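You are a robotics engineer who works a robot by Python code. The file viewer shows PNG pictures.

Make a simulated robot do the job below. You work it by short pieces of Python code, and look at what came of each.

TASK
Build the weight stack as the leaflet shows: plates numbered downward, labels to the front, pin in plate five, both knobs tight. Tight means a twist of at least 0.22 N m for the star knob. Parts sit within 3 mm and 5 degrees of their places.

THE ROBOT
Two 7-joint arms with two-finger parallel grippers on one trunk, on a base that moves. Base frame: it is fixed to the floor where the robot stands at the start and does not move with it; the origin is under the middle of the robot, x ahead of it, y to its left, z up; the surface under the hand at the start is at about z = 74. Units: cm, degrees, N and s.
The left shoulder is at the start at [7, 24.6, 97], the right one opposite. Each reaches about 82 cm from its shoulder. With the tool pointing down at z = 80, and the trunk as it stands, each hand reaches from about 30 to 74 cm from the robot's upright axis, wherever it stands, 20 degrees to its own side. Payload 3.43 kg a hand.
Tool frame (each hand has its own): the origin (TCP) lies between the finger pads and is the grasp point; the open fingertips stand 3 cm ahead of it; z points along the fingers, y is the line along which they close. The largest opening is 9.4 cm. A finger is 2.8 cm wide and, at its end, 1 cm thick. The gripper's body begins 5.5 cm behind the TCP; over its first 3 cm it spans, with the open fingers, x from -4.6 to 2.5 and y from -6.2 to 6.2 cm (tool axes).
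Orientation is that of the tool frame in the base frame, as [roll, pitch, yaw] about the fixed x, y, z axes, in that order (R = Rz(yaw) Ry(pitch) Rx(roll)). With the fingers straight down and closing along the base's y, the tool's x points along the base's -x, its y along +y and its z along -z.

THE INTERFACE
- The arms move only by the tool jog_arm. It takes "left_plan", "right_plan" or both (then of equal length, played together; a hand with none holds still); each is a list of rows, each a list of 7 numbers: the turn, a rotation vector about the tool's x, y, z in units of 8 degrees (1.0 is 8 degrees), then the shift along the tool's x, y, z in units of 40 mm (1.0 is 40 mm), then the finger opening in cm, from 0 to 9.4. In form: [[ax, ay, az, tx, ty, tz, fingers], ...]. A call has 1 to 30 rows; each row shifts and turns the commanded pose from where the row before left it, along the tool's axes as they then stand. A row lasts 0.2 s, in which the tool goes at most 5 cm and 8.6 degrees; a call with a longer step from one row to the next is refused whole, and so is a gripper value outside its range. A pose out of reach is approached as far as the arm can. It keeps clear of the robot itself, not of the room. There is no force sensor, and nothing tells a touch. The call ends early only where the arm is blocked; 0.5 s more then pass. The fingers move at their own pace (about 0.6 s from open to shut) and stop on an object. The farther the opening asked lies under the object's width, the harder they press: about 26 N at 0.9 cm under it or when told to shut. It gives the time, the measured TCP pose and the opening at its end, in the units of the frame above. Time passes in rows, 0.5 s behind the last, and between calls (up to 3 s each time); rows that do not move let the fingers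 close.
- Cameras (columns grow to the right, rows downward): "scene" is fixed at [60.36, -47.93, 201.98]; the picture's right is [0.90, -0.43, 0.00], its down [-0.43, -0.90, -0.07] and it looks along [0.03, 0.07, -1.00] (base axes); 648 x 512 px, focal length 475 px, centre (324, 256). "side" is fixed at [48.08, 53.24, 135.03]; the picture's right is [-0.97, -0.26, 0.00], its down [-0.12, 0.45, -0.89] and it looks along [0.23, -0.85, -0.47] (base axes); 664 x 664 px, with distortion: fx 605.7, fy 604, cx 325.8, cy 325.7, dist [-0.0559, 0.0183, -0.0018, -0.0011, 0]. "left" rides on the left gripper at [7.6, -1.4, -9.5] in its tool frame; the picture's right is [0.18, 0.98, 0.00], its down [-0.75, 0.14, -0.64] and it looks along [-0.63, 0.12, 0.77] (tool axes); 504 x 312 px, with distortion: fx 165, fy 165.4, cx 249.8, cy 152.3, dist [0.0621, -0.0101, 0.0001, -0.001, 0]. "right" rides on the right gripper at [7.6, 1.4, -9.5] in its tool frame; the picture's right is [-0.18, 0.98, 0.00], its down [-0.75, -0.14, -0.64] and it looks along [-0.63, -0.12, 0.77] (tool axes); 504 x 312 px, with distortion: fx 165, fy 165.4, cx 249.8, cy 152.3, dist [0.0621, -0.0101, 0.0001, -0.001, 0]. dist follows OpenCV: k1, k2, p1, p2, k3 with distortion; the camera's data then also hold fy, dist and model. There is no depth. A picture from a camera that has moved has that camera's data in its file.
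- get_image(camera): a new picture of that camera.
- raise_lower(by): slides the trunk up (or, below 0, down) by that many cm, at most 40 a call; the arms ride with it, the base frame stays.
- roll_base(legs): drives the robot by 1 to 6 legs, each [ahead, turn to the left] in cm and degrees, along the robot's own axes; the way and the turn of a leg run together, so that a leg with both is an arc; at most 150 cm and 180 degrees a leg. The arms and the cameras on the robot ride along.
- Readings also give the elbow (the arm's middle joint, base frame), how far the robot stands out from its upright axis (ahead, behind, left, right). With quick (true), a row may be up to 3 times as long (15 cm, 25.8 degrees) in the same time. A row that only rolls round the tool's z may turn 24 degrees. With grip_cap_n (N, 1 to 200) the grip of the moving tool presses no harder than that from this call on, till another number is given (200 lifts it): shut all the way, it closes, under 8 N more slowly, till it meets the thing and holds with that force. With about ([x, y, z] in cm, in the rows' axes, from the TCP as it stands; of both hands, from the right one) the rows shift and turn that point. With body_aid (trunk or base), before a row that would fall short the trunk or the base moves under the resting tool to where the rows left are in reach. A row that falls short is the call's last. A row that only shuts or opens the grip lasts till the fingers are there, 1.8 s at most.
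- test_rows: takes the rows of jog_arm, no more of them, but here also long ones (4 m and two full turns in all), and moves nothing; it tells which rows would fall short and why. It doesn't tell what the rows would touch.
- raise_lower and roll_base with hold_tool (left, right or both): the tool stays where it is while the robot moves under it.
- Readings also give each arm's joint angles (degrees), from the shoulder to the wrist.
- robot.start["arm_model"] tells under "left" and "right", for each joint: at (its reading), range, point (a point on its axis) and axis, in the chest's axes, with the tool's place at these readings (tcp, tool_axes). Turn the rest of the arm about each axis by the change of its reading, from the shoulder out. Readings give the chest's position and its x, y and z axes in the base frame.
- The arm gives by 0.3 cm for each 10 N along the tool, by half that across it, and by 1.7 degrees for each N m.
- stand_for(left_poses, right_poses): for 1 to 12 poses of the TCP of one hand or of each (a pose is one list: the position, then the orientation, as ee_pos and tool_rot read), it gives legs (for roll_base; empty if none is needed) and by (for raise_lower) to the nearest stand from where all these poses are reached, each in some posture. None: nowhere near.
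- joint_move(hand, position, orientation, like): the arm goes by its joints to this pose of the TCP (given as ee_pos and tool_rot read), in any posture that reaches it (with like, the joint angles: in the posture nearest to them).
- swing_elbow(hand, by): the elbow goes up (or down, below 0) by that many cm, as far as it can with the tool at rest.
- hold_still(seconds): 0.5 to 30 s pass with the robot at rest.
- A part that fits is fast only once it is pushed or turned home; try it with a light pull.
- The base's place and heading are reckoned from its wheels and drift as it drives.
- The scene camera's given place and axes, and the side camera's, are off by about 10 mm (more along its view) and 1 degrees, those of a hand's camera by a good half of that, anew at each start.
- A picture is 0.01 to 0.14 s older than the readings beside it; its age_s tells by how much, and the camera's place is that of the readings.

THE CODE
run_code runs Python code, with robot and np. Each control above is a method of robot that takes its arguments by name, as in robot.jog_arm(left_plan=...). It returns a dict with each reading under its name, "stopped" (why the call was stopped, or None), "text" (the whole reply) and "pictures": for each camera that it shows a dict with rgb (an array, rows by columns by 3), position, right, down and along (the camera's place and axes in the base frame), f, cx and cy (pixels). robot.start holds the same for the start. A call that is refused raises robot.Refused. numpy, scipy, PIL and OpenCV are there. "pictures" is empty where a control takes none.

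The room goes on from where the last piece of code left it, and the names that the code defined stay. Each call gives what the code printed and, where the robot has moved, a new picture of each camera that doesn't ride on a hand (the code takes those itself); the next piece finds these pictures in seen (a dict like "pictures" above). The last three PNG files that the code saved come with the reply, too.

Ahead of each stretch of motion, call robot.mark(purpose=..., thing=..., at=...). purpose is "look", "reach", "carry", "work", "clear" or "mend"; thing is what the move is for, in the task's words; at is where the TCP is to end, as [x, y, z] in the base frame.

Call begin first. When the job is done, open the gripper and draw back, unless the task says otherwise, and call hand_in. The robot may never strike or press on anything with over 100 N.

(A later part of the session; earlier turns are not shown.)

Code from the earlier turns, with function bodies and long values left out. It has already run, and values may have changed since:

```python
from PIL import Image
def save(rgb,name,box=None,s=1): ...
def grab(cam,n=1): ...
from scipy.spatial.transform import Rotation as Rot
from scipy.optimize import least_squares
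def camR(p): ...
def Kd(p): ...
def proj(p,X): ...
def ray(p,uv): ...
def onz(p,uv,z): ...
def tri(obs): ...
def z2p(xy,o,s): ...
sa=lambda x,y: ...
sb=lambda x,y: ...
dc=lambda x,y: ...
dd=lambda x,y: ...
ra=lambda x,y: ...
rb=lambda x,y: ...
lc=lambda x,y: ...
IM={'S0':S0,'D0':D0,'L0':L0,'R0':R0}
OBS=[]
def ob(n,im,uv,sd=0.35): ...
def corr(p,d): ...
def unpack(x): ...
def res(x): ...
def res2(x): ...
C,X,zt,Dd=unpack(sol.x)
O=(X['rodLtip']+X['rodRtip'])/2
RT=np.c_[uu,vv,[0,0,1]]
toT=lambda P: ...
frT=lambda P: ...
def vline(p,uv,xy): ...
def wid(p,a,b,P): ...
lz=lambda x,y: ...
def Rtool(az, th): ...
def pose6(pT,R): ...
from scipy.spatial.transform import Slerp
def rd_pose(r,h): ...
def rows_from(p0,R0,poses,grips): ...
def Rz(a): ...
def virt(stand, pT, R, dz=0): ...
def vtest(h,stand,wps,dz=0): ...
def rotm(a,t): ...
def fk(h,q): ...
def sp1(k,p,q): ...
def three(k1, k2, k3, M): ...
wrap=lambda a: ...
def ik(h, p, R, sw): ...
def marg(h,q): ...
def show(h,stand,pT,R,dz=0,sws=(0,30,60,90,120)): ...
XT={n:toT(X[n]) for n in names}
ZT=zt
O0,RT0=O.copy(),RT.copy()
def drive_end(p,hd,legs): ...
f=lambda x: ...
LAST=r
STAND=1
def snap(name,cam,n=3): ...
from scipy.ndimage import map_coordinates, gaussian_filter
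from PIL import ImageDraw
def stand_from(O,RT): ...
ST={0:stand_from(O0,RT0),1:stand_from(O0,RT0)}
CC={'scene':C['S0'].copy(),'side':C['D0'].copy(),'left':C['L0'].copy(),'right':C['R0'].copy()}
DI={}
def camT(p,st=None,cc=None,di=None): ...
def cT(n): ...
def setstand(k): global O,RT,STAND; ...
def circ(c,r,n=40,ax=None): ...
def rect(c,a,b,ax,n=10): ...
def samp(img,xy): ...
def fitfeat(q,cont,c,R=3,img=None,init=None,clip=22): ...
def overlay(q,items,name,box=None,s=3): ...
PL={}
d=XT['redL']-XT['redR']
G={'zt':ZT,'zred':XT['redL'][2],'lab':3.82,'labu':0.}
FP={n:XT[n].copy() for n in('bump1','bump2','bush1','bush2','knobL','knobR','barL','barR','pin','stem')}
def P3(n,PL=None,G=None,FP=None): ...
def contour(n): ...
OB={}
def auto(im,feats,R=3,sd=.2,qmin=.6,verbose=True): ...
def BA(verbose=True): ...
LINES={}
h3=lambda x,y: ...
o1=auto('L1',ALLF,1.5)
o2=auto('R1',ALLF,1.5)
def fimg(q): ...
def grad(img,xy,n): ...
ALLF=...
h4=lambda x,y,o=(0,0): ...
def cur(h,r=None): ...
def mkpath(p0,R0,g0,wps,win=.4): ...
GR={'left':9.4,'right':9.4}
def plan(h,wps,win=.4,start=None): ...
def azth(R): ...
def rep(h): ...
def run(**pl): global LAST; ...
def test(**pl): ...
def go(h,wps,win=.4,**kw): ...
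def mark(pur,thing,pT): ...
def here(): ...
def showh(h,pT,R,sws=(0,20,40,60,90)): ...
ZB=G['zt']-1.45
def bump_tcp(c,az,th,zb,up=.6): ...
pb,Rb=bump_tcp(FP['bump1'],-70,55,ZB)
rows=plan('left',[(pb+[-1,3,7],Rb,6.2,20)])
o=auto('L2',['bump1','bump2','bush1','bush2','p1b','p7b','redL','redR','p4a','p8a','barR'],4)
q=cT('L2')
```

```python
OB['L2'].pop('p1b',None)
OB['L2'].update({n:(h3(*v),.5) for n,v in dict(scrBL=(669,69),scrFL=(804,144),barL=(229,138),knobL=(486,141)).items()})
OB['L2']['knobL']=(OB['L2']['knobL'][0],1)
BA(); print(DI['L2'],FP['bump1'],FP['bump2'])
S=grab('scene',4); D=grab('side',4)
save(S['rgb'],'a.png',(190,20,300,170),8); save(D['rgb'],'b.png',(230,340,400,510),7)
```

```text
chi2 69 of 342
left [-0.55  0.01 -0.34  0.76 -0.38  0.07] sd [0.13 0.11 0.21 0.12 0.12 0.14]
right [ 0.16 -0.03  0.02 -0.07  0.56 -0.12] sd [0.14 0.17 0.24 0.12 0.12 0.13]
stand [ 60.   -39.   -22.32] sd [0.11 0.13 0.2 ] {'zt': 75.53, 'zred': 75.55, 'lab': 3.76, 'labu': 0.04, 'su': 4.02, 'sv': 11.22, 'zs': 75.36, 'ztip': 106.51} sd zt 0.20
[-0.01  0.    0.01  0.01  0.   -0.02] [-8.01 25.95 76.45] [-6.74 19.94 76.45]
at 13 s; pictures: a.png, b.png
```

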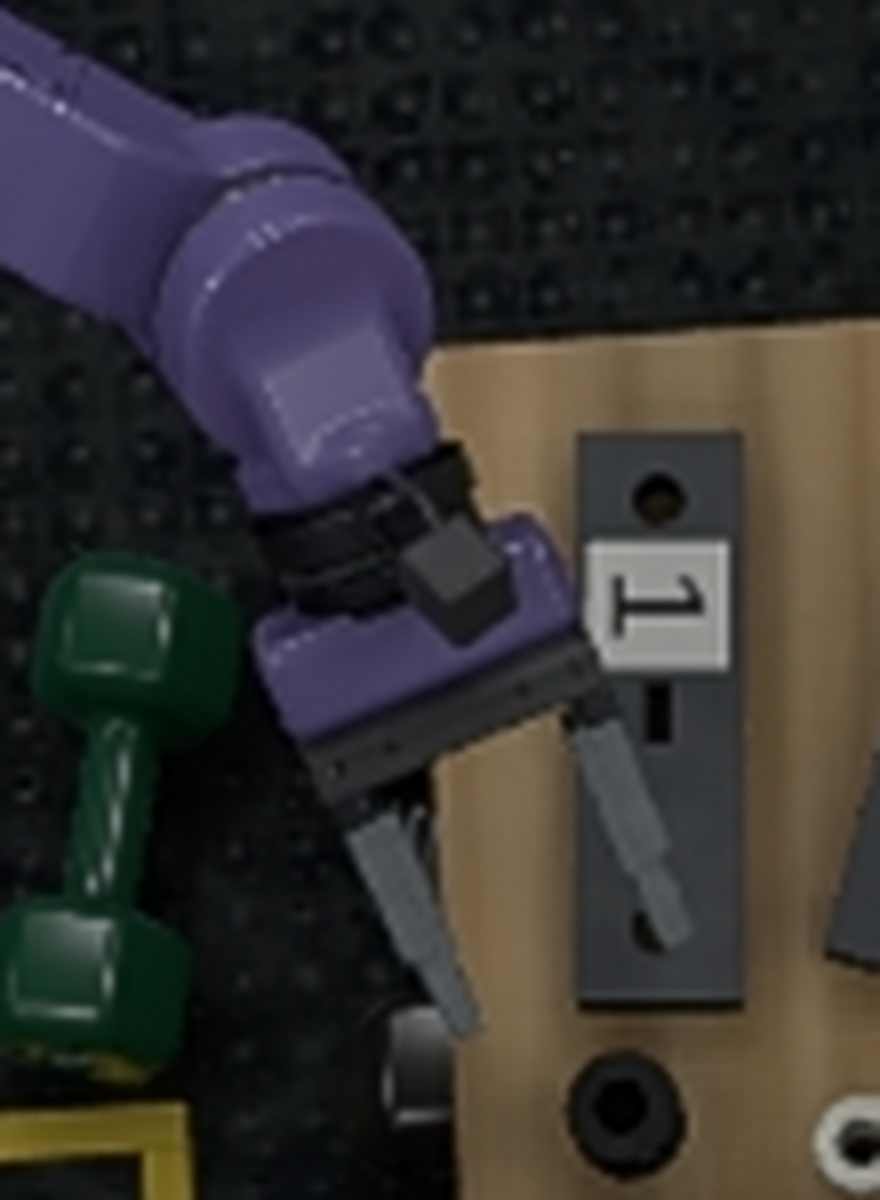

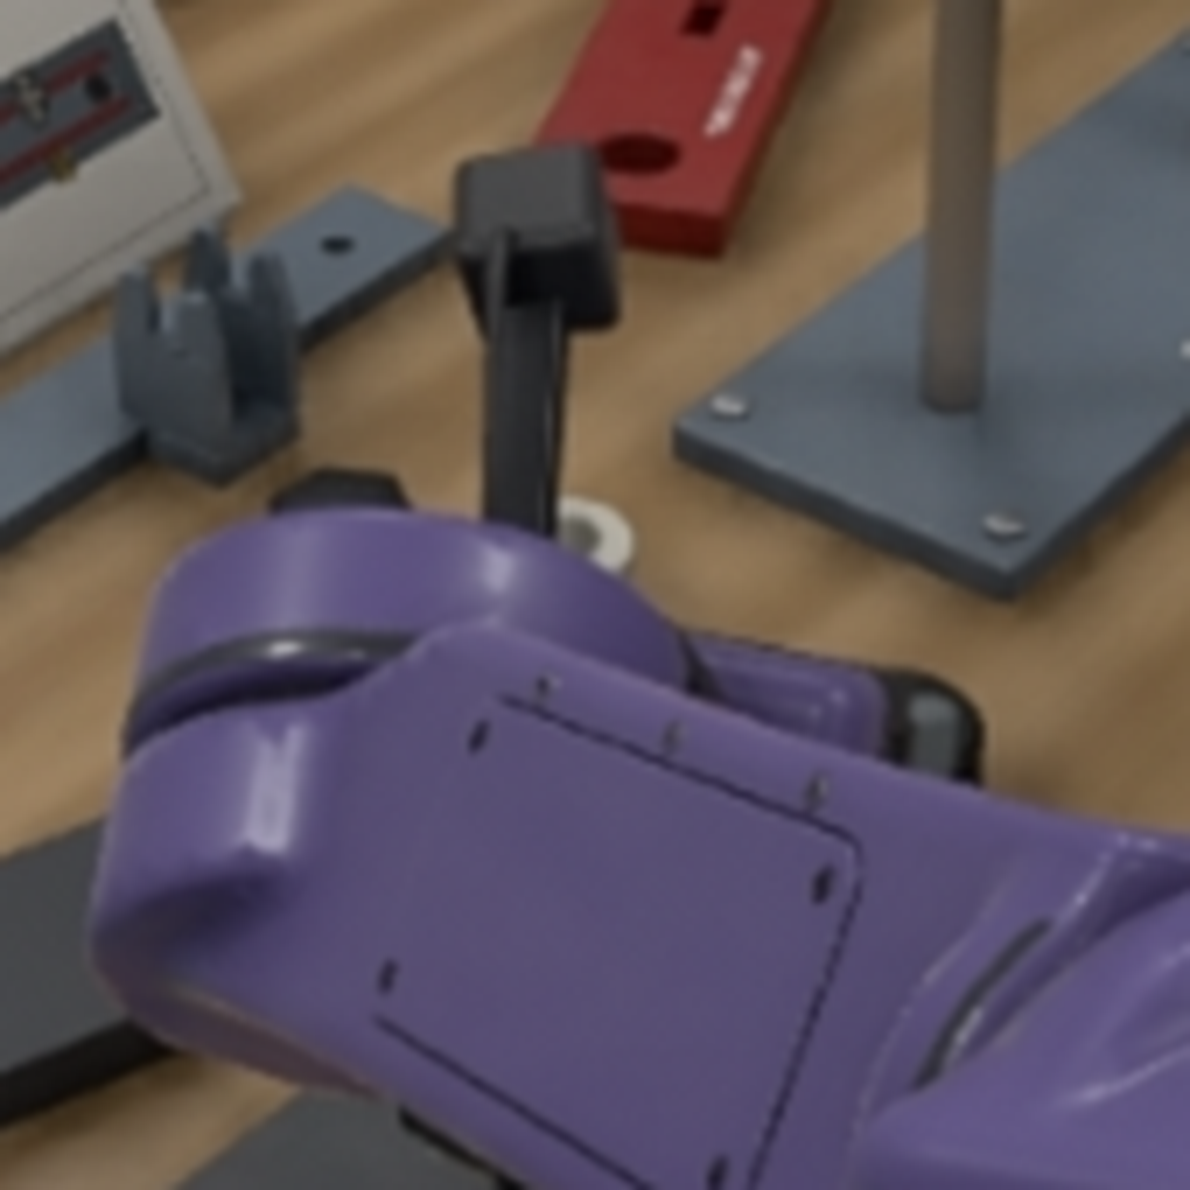

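```python
def run(**pl):
    global LAST
    kw={k:pl.pop(k) for k in list(pl) if k not in('left','right')}
    n=max(len(v) for v in pl.values())
    for h in pl: pl[h]=pl[h]+[[0.]*6+[pl[h][-1][6]]]*(n-len(pl[h]))
    for i in range(0,n,30):
        LAST=robot.jog_arm(**{h+'_plan':v[i:i+30] for h,v in pl.items()},**kw)
        for h in pl: GR[h]=pl[h][min(i+29,n-1)][6]
        extra=[l for l in LAST['text'].split('\n') if not l.startswith(('clock','left_','right_','trunk tr','robot x','stands out','chest','left joints allow','right joints allow'))]
        if extra: print('!!',extra)
        if LAST['stopped'] or any('short' in e or 'blocked' in e for e in extra):
            for h in pl: rep(h)
            raise RuntimeError('STOPPED %s'%LAST['stopped'])
    print('rows',n,'t',LAST['clock'],'chest z',LAST['chest position'][2])
    for h in pl: rep(h)
    return LAST
def griprow(g): return [[0.]*6+[g]]
ZB=74.05
pb,Rb=bump_tcp(FP['bump1'],-70,55,ZB)
run(left=plan('left',[(pb+[-.2,.6,2],Rb,5.8,12),(pb,Rb,5.8,5)])+[[0.]*6+[5.8]]+griprow(0)); print(pb)
snap('L3','left'); o=auto('L3',['bump2','bush1','bush2','p7b','barL'],3)
q=cT('L3'); f=fitfeat(q,contour('bump1'),FP['bump1'],4); print(f['d'],f['dr'],f['q'])
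overlay(q,o+[(f['cont'],'yellow'),(proj(q,[P3(n) for n in('scrFL','scrBL','scrFR','scrBR')]),'red')],'a.png')
```

```text
rows 9 t 15.2 chest z 110.24
left T [-7.64 27.91 79.16] z-axis [ 0.32 -0.77 -0.55] y-axis [-0.94 -0.35 -0.05] w 1.62 q [89.1, 66.5, 55.8, 107.9, 147.9, 34.5, -111.8] elb [-39.  55. 108.]
[-8.57 27.51 77.52]
L3 bump2[0.1 1.3]r-0.5q1.0 bush1[0.5 1.4]r-0.2q0.9 bush2[0.5 1.6]r-0.1q0.9 p7b[1.5 1.2]r-0.1q0.9 barL[1.9 1.6]r-0.2q1.0
[-4.6   4.11] -0.1462105710747195 0.325
at 15 s; pictures: scene, side, a.png
```

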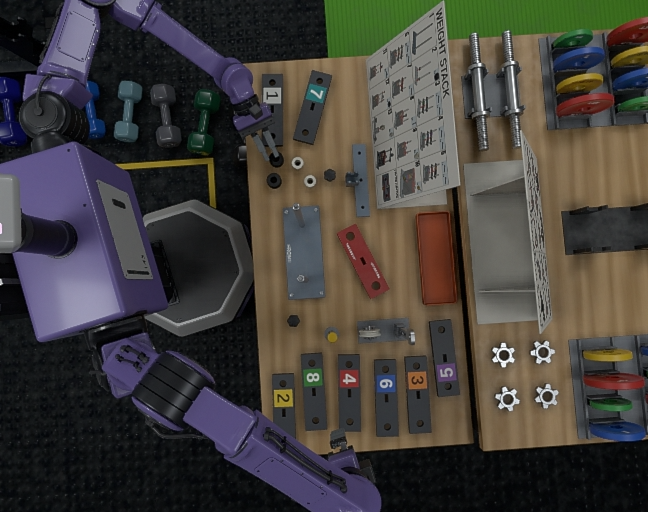

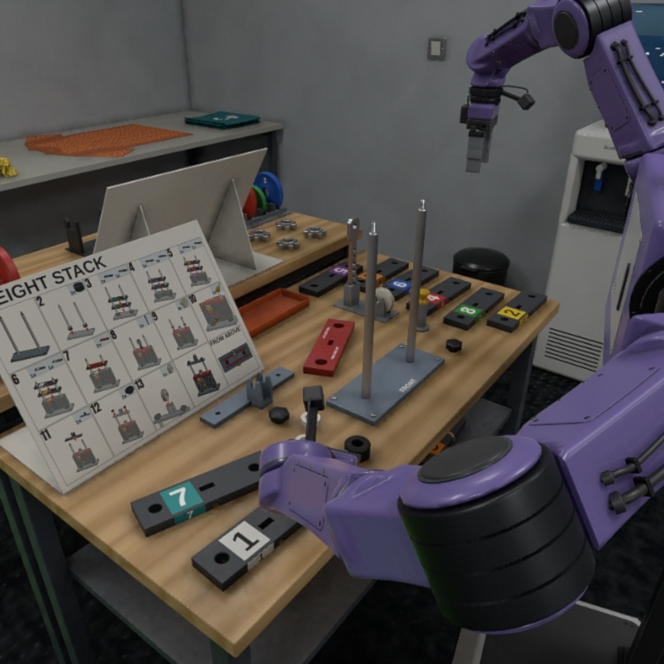

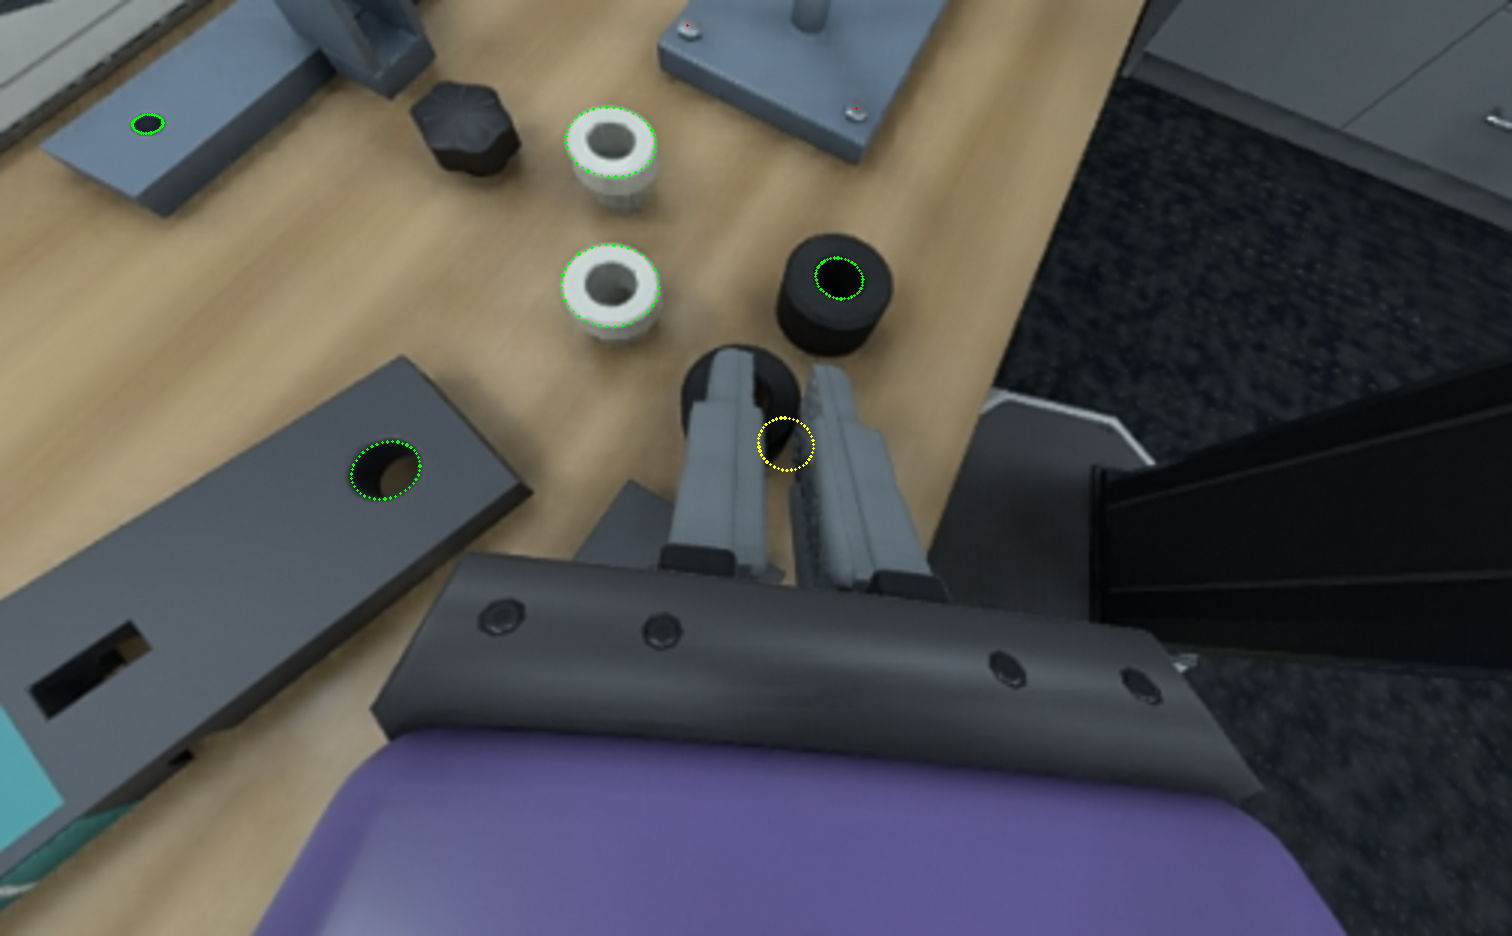

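```python
print(LAST['text'])
def fkT(h,r):
    p,R,P,A=fk(h,np.array(r[h+'_joint angles'])); M=np.array(r['chest axes']).T; return toT(M@p+r['chest position']),RT.T@M@R,toT(P@M.T+r['chest position']),A@M.T@RT
for n in('L1','L2','L3'):
    r=IM[n]['rd']; p,R,_,_=fkT('left',r); p2,R2=cur('left',r); print(n,p,p2,Rot.from_matrix(R2.T@R).as_rotvec(degrees=True))
p2,R2=cur('left'); print('err tool',Rb.T@(p2-pb),Rot.from_matrix(Rb.T@R2).as_rotvec(degrees=True))
print(np.array(plan('left',[(pb+[-.2,.6,2],Rb,5.8,12),(pb,Rb,5.8,5)],start=cur('left',IM['L2']['rd']))))
S=grab('scene',4); save(S['rgb'],'a.png',(215,60,315,200),9); save(IM['L3']['rgb'],'b.png',(190,80,330,210),8)
```

```text
clock: 15.2
left_ee_pos: [63.53, -10.28, 79.16]
left_tool_rot: [-174.6, -56.4, -96.3]
left_width: 1.62
left_joint angles: [89.1, 66.5, 55.8, 107.9, 147.9, 34.5, -111.8]
left_elbow: [44.83, 26.25, 108.21]
right_ee_pos: [49.48, -82.67, 107.22]
right_tool_rot: [179.9, 0.1, 171.3]
right_width: 9.4
right_joint angles: [149.8, 6.0, -52.8, 85.6, 46.2, -85.4, -32.3]
right_elbow: [35.04, -53.15, 133.93]
left joints allow a turn about the tool's z of: [70.0, -290.0]
trunk travel left (down, up): [-68.2, 15.8]
robot x, y, heading: [16.85, -20.12, -8.5]
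stands out: [48.8, 27.2, 57.6, 63.1]
chest position: [16.94, -20.17, 110.24]
chest axes: [[0.9889, -0.1487, 0.0013], [0.1487, 0.9889, 0.0009], [-0.0015, -0.0007, 1.0]]
L1 [ -9.26  29.16 112.38] [ -9.27  29.12 112.42] [ 0.18 -0.05 -0.03]
L2 [-9.54 30.81 84.36] [-9.58 30.6  84.22] [0.07 0.01 0.  ]
L3 [-7.45 28.18 79.24] [-7.64 27.91 79.16] [0.3  0.02 0.01]
err tool [ 1.31 -1.01 -0.99] [2.11 1.5  2.17]
[[ 0.    0.    0.   -0.06  0.    0.13  2.25]
 [ 0.    0.    0.   -0.17  0.01  0.34  4.49]
 [ 0.    0.    0.   -0.22  0.01  0.45  5.8 ]
 [ 0.    0.    0.   -0.18  0.01  0.33  5.8 ]
 [ 0.    0.    0.   -0.14  0.    0.2   5.8 ]
 [ 0.    0.    0.   -0.1   0.    0.13  5.8 ]
 [ 0.    0.    0.   -0.04  0.    0.05  5.8 ]]
at 15 s; pictures: a.png, b.png
```

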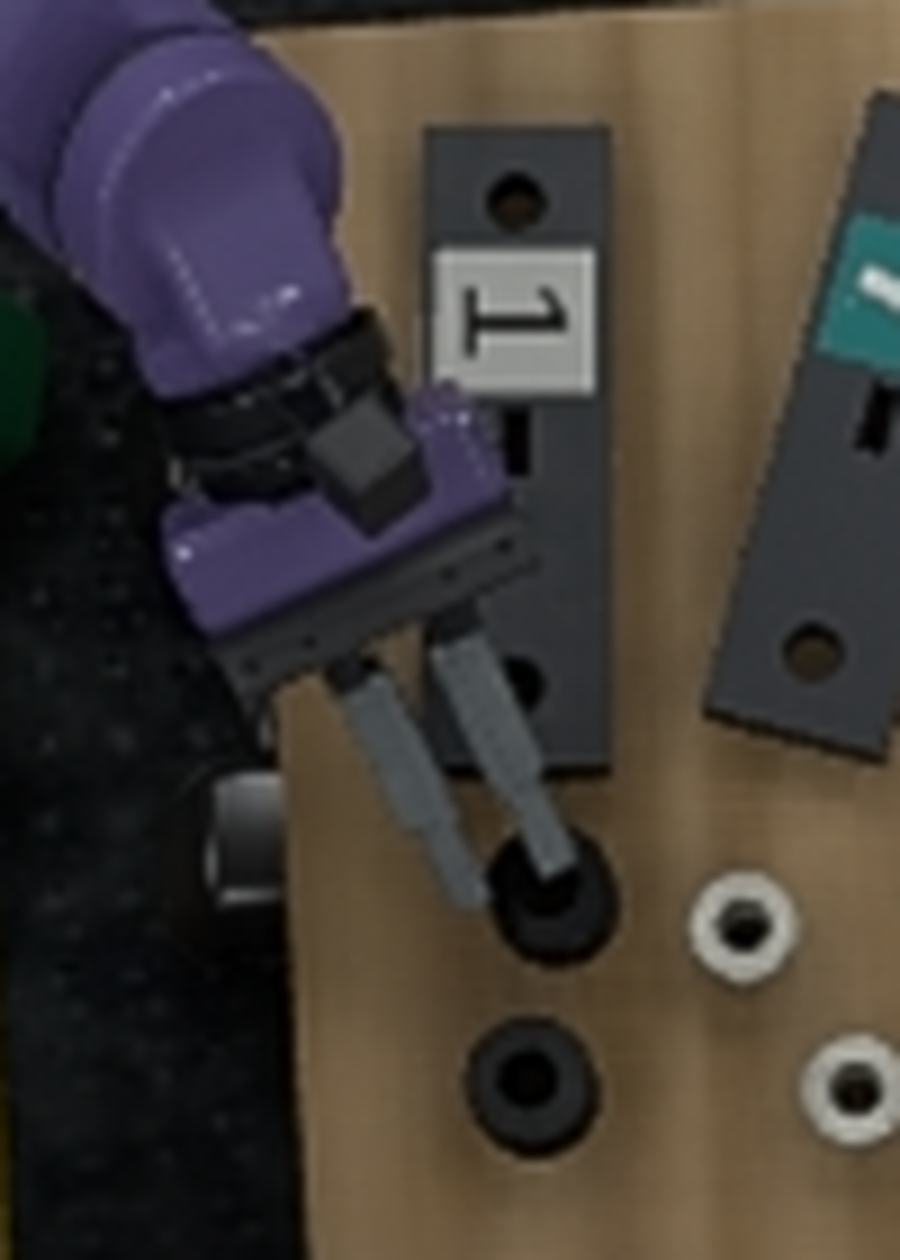

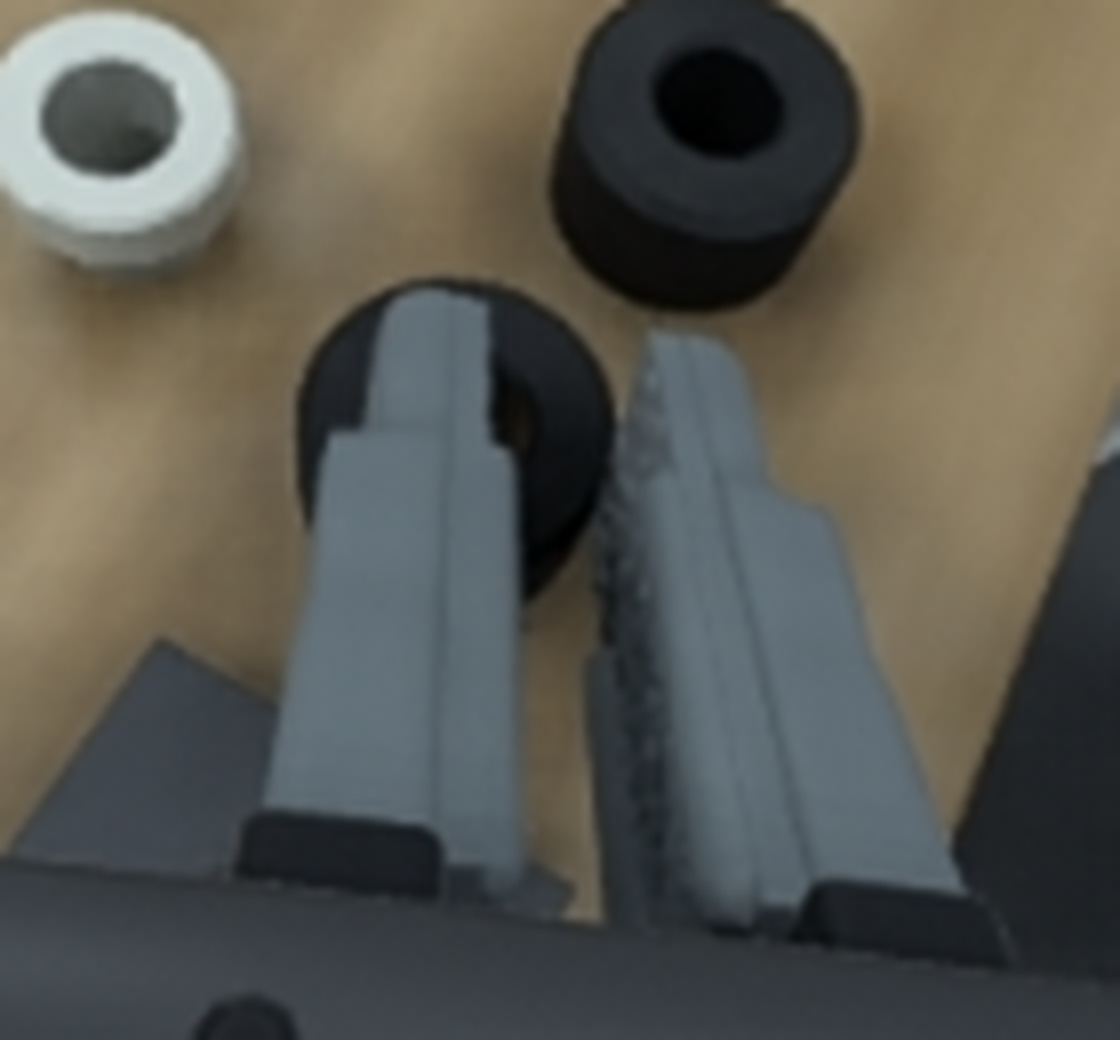

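```python
def toolpts(n,h,P):
    p,R=cur(h,IM[n]['rd']); return proj(cT(n),np.array(P)@R.T+p)
def fingerpts(w): return [[x,s*(w/2+t),z] for s in(1,-1) for t in(0,1) for x,z in((1.4,3),(-1.4,3),(1.4,0),(1.4,-3))]
overlay(cT('L2'),[(toolpts('L2','left',fingerpts(6.2)),'red'),(toolpts('L2','left',[[0,0,0],[1.4,0,3],[-1.4,0,3]]),'yellow')],'a.png',(180,80,340,210),8)
p,R=cur('left',IM['L2']['rd']); print('bumper in tool frame at L2',R.T@(FP['bump1']-p))
print(snap('tmp','left',1)['position'],IM['L3']['position'])
```

```text
bumper in tool frame at L2 [-3.54  0.1   8.48]
[64.45 -6.41 90.77] [64.45 -6.41 90.77]
at 15 s; pictures: a.png
```

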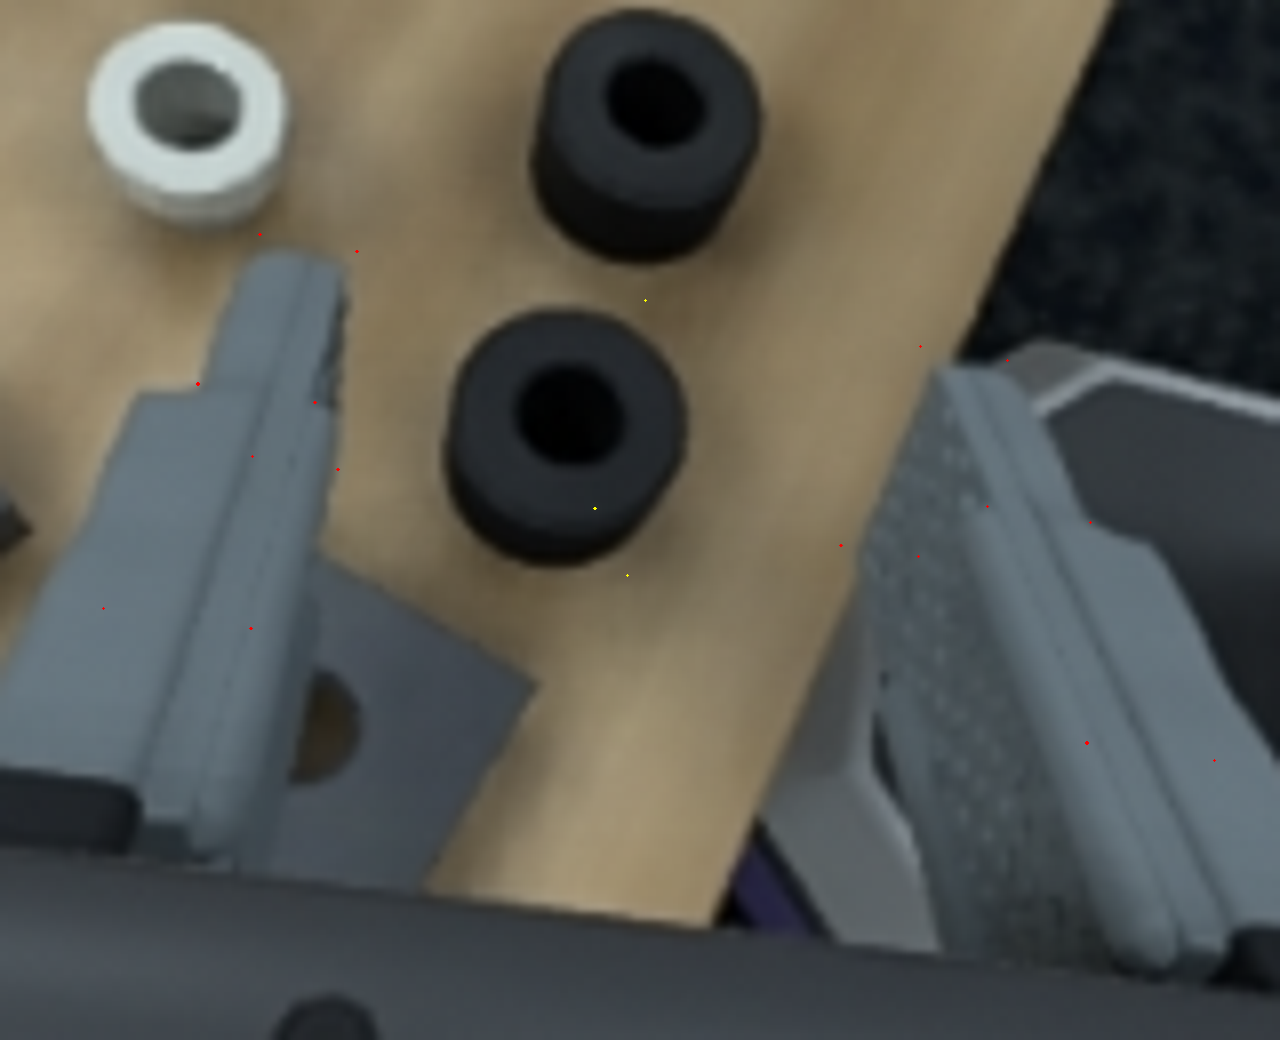

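```python
IM['S1']=grab('scene',4); q=camT(IM['S1']); b=onz(q,z2p((556,897),(215,60),9),75.3)[0]; print(b)
FP['bump1_old']=FP['bump1'].copy()
pa,Ra=cur('left'); pn,Rn=bump_tcp(b,-62,55,ZB)
mark('mend','bumper',pn+[0,0,3])
GR['left']=2.0
r1=rows_from(pb,Rb,mkpath(pb,Rb,2.,[(pa,Ra,2.,6),(pa+[0,0,1.3],Ra,2.,5)],win=.2)[0],[2.]*9)
GR['left']=6.2
r2=plan('left',[(pn+[0,0,3.2],Rn,6.2,6)],start=(pa+[0,0,1.3],Ra))
run(left=r1+r2); print(pn+[0,0,3.2])
del FP['bump1_old']
snap('L4','left'); o=auto('L4',['bump2','bush1','bush2','p7b','barL'],3)
q=cT('L4'); c=np.r_[b[:2],FP['bump2'][2]]; f=fitfeat(q,circ(c,.88),c,6); b=onz(q,f['uv'],c[2])[0]; print(b,f['dr'],f['q'])
overlay(q,o+[(f['cont'],'yellow'),(proj(q,[P3(n) for n in('scrFL','scrBL','scrFR','scrBR')]),'red')],'a.png')
```

```text
[-5.66 25.71 75.3 ]
rows 8 t 17.4 chest z 110.16
left T [-6.48 27.42 80.86] z-axis [ 0.39 -0.72 -0.57] y-axis [-0.88 -0.47 -0.  ] w 6.18 q [95.4, 66.2, 51.9, 112.2, 145.4, 26.5, -95.7] elb [-39.  55. 110.]
[-6.43 27.17 80.72]
L4 bump2[-1.2 -0.3]r-0.4q1.0 bush1[-1.3 -0.3]r-0.2q0.7 bush2[-1.3 -0.1]r-0.0q0.9 p7b[-0.9 -0. ]r0.0q1.0 barL[-1.1 -0. ]r-0.2q1.0
[-5.93 25.71 76.45] -0.10526463997771095 0.95
at 17 s; pictures: scene, side, a.png
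```

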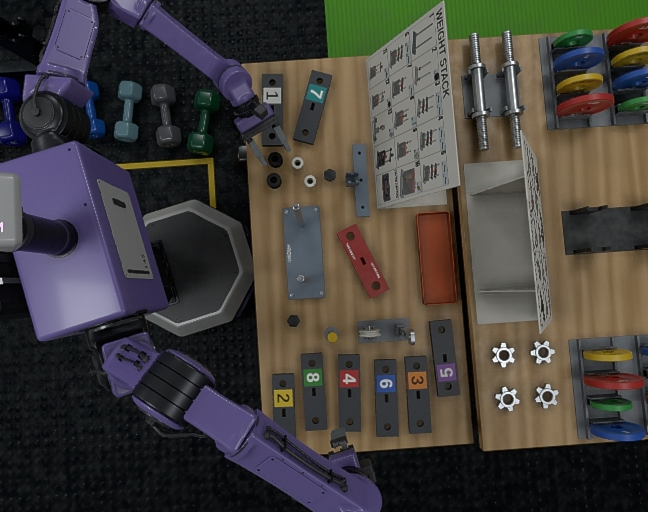

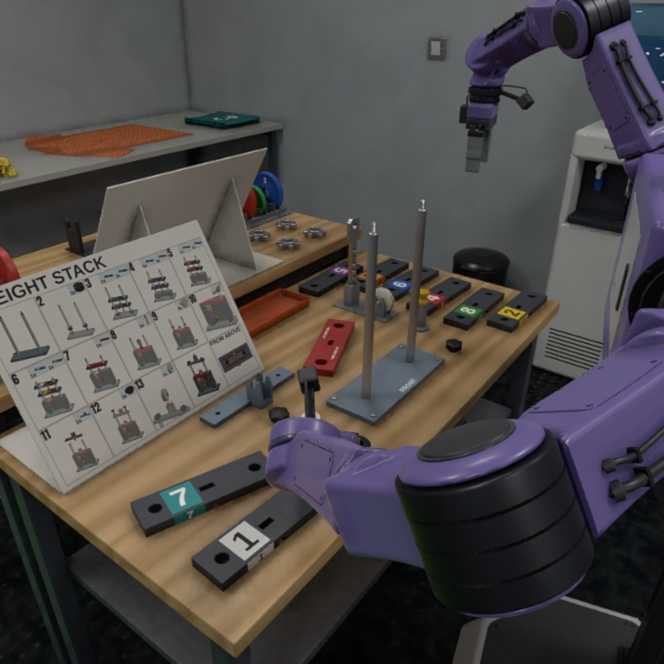

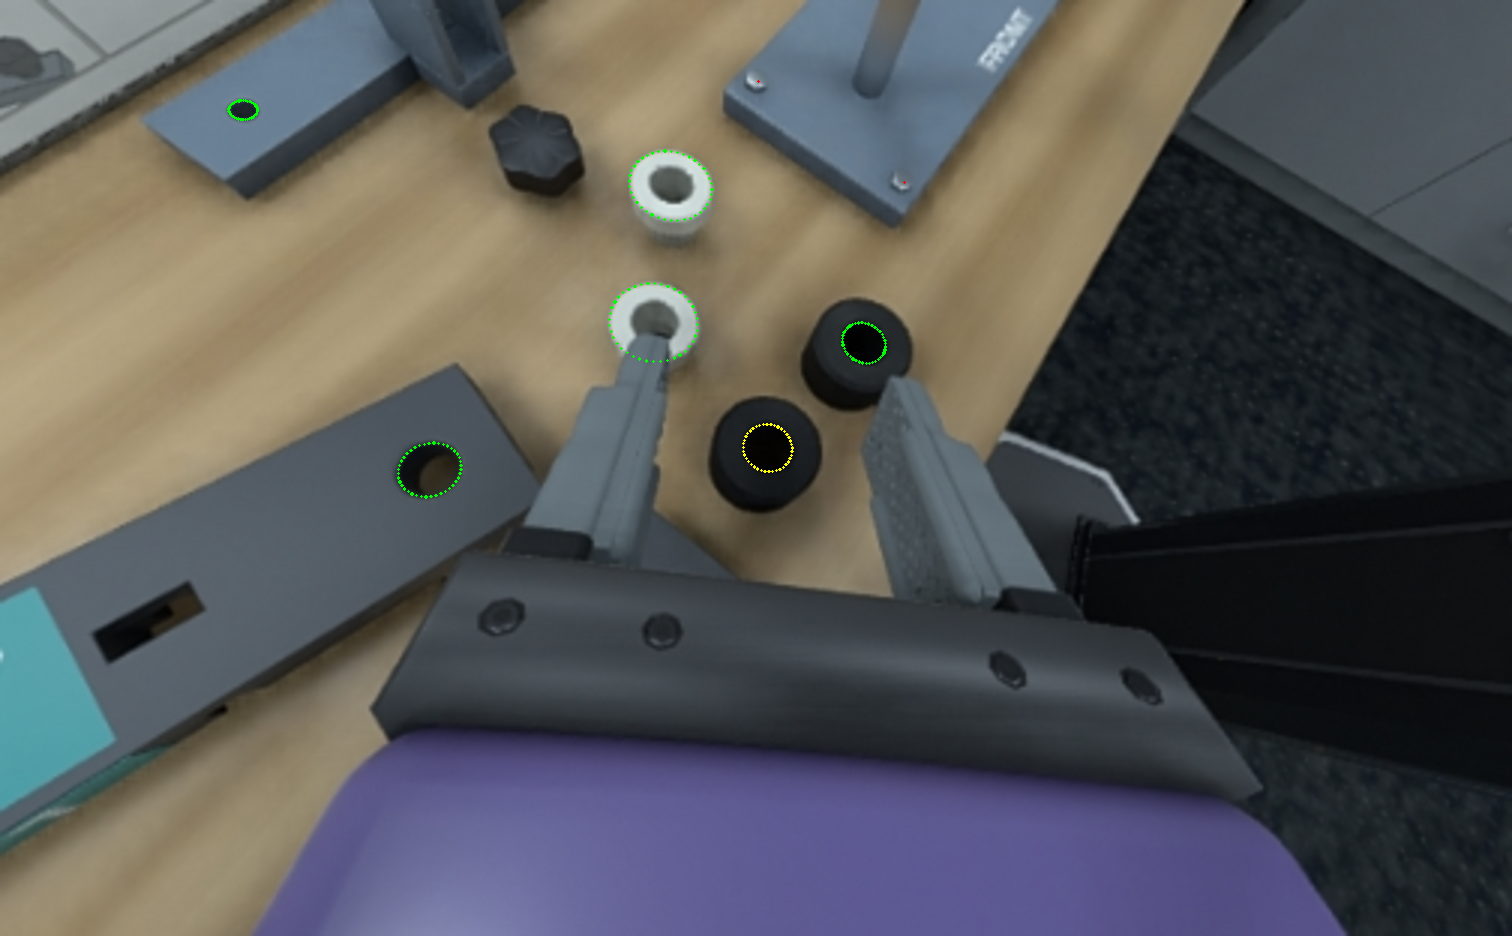

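```python
def mkpath(p0,R0,g0,wps,win=.4):
    ts=[0];Ps=[p0];Rs=[R0];Gs=[g0]
    for w in wps:
        p,R,g,v=w[:4]; p=Ps[-1] if p is None else np.array(p,float); R=Rs[-1] if R is None else R; g=Gs[-1] if g is None else g
        a=np.degrees(Rot.from_matrix(Rs[-1].T@R).magnitude()); ts.append(ts[-1]+max(np.linalg.norm(p-Ps[-1])/v,a/(w[4] if len(w)>4 else 38),.05)); Ps.append(p);Rs.append(R);Gs.append(g)
    n=int(np.ceil((ts[-1]+win)/.2-1e-6)); T=ts[-1]; k=T/(n*.2-win); sl=Slerp(ts,Rot.from_matrix(Rs)); Ps=np.array(Ps); out=[];gs=[]
    for i in range(1,n+1):
        tt=np.clip((i*.2-np.linspace(0,win,11))*k,0,T)
        out.append((np.array([np.interp(tt,ts,Ps[:,j]).mean() for j in range(3)]),sl(tt).mean().as_matrix()))
        # a waypoint's opening is asked for, in one step, once the hand has really begun that stretch
        t=(i*.2-.2-win)*k; j=1 if t<ts[1] else min(int(np.searchsorted(ts,t,'right')),len(Gs)-1); gs.append(float(Gs[-1] if i==n else Gs[j]))
    return out,gs
OB['L4'].update({n:(h3(*v),.5) for n,v in dict(scrBL=(755,81),scrFL=(901,182)).items()}); OB.pop('L3',None); DI.pop('L3',None)
BA(); q=cT('L4'); b=onz(q,f['uv'],FP['bump2'][2])[0]; print(b,DI['L4'])
pn,Rn=bump_tcp(b,-62,55,ZB)
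mark('mend','bumper',pn)
run(left=plan('left',[(pn,Rn,None,4)])); print(pn)
if np.linalg.norm(cur('left')[0]-pn)<.4: run(left=griprow(0))
snap('L5','left'); q=cT('L5'); f=fitfeat(q,circ(b,.88),b,6); print(onz(q,f['uv'],b[2])[0],f['dr'],f['q'])
overlay(q,[(f['cont'],'yellow')],'a.png')
```

```text
chi2 74 of 362
left [-0.5   0.06 -0.41  0.76 -0.36  0.07] sd [0.12 0.1  0.21 0.11 0.11 0.13]
right [ 0.18  0.   -0.   -0.08  0.58 -0.13] sd [0.13 0.16 0.23 0.12 0.11 0.12]
stand [ 60.02 -38.96 -22.31] sd [0.11 0.12 0.19] {'zt': 75.57, 'zred': 75.58, 'lab': 3.76, 'labu': 0.04, 'su': 4.02, 'sv': 11.22, 'zs': 75.39, 'ztip': 106.55} sd zt 0.20
[-6.06 25.67 76.48] [ 0.05  0.01 -0.02 -0.01  0.02  0.03]
rows 7 t 19.5 chest z 110.2
left T [-6.79 27.01 77.57] z-axis [ 0.38 -0.73 -0.57] y-axis [-0.89 -0.47  0.01] w 6.18 q [84.6, 65.1, 58.9, 108.9, 144.5, 26.0, -98.4] elb [-38.  54. 108.]
[-6.83 27.13 77.52]
rows 1 t 20.4 chest z 110.2
left T [-6.79 27.01 77.57] z-axis [ 0.38 -0.73 -0.57] y-axis [-0.89 -0.47 -0.  ] w 3.89 q [84.2, 65.2, 59.3, 108.9, 144.7, 25.9, -99.0] elb [-38.  54. 107.]
[-6.08 25.68 76.48] 0.054465887295743844 0.8
at 20 s; pictures: scene, side, a.png
```

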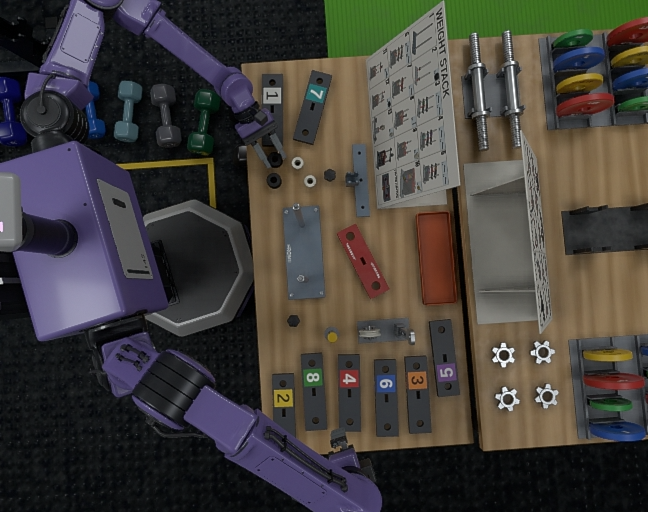

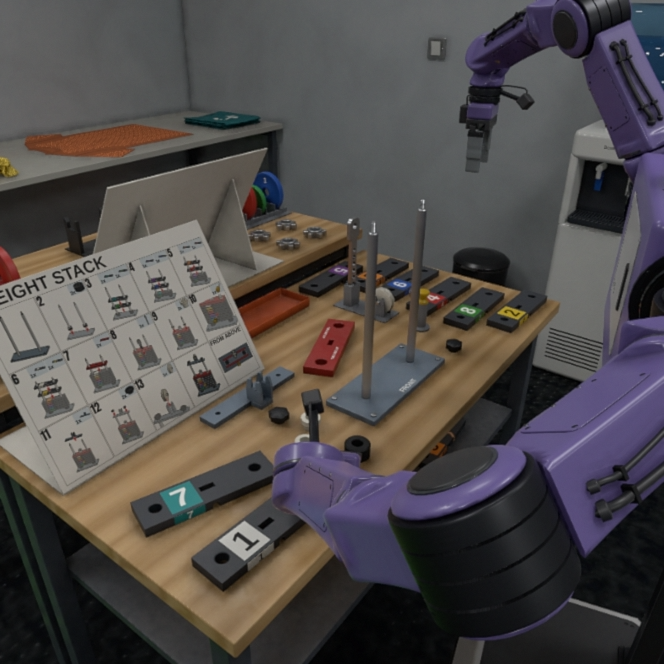

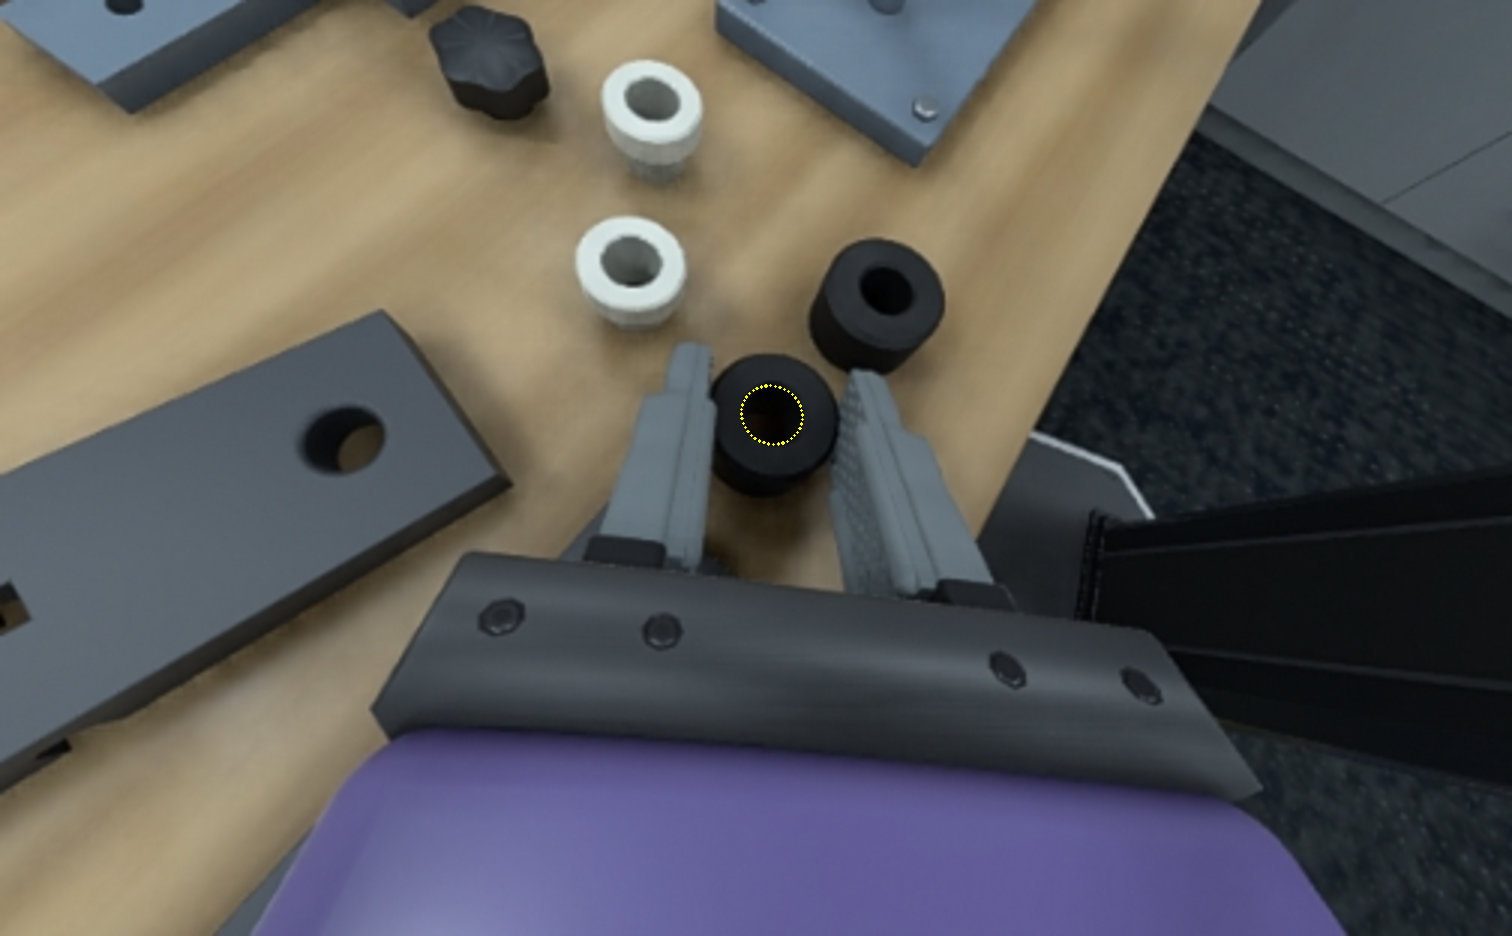

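```python
def boxpts(lo,hi,d=.5):
    g=[np.linspace(a,b,max(2,int((b-a)/d)+1)) for a,b in zip(lo,hi)]; P=np.stack(np.meshgrid(*g),-1).reshape(-1,3)
    return P[((P==np.array(lo,float))|(P==np.array(hi,float))).any(1)]
def handpts(h,w):
    s=1 if h=='right' else -1; out={}
    out['fingers']=np.vstack([boxpts([-1.4,w/2,0],[1.4,w/2+1.1,3]),boxpts([-1.4,-w/2-1.1,0],[1.4,-w/2,3]),boxpts([-1.6,w/2,-5.5],[1.6,w/2+1.8,0]),boxpts([-1.6,-w/2-1.8,-5.5],[1.6,-w/2,0])])
    out['body']=np.vstack([boxpts([-2.5,-5,-11],[2.5,5,-5.5]),boxpts([-4.6,-2.2,-11.5],[-2.5,2.2,-7.3])]+[circ(np.array([0,0,z]),3.4,24)[0] for z in np.arange(-17,-10.9,1)])
    Rc=Rot.from_euler('xyz',[-39.9,0,90+s*10.6],degrees=True).as_matrix(); c=np.array([7.65,s*1.45,-9.4])+Rc@CC[h][:3]
    out['camera']=np.vstack([boxpts([-1.15,-1.15,-2.4],[1.15,1.15,0],.3)@Rc.T+c]+[boxpts([-.55,-.55,-.4],[.55,.55,.4])+np.array([3.2,s*.6,-13.3])*(1-t)+t*(c-1.2*Rc[:,2]) for t in np.linspace(0,1,9)])
    return out
POSTS={'rodL':(0,7.5,.72,106.6),'rodR':(0,-7.5,.72,106.6),'stem':(24,-22.4,2,94.6),'pin':(5.9,-22.6,1.3,82.6)}
def postd(P,post):
    u,v,r,zt_=post; return float(np.hypot(np.maximum(np.hypot(P[:,0]-u,P[:,1]-v)-r,np.where(P[:,2]>zt_,0,-9)),np.maximum(P[:,2]-zt_,0)*1.).min()) if not((np.hypot(P[:,0]-u,P[:,1]-v)<r)&(P[:,2]<zt_)).any() else -1.
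def clear(h,wps,w,extra=None,win=.4,start=None):
    p,R=start or cur(h); ps,_=mkpath(p,R,0,wps,win); hp=handpts(h,w); best={}
    if extra is not None: hp['load']=extra
    fine=[]
    for (p1,R1) in ps:
        sl=Slerp([0,1],Rot.from_matrix([R,R1])); fine+=[(p+(p1-p)*t,sl(t).as_matrix()) for t in(.25,.5,.75,1)]; p,R=p1,R1
    for i,(p,R) in enumerate(fine):
        for k,P in hp.items():
            W=P@R.T+p
            for n,post in POSTS.items():
                d=postd(W,post)
                if d<best.get((k,n),(3,))[0]: best[k,n]=(round(d,2),i//4)
            if W[:,2].min()-ZB<best.get((k,'table'),(3,))[0]: best[k,'table']=(round(W[:,2].min()-ZB,2),i//4)
    print('clearance',{a+'-'+b:(float(v[0]),v[1]) for (a,b),v in best.items()})
p,R=cur('left'); held=R.T@(onz(q,f['uv'],b[2])[0]-p); upT=R.T@[0,0,1]; print(held)
at=lambda c,R,off:np.array(c,float)-R@off
Rr=Rtool(-45,55)
wps=[(at([-6.2,25.5,80],R,held),R,None,12),(at([-6,15,109.5],Rtool(-52,55),held),Rtool(-52,55),None,22),(at([-3,3,111],Rr,held),Rr,None,20),(at([0,-7.5,110.2],Rr,held),Rr,None,14)]
load=np.vstack([circ(np.array([0,0,z]),2,16)[0] for z in(0,-1.2,-2.4)])@R+held
clear('left',wps,3.9,load)
mark('carry','bumper',at([0,-7.5,77.6],Rr,held))
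go('left',wps); print(wps[-1][0])
snap('L6','left'); q=cT('L6')
overlay(q,[(proj(q,[P3(n) for n in('scrFL','scrBL','scrFR','scrBR','rodRtip','rodLtip')]),'red')],'a.png')
save(q['rgb'],'b.png',(215,95,300,180),12)
```

```text
[-0.03 -0.01  1.86]
clearance {'fingers-table': (0.82, 0), 'load-table': (0.19, 0), 'load-rodL': (2.01, 11), 'fingers-rodL': (2.34, 12), 'load-rodR': (1.29, 16), 'fingers-rodR': (2.1, 16)}
rows 18 t 24.5 chest z 110.22
left T [ -0.89  -6.38 111.23] z-axis [ 0.58 -0.58 -0.58] y-axis [-0.7  -0.71  0.  ] w 3.89 q [157.8, -1.8, 53.5, 106.0, 137.7, 7.0, 21.3] elb [-33.  27. 136.]
[ -1.07  -6.44 111.29]
at 25 s; pictures: scene, side, a.png, b.png
```

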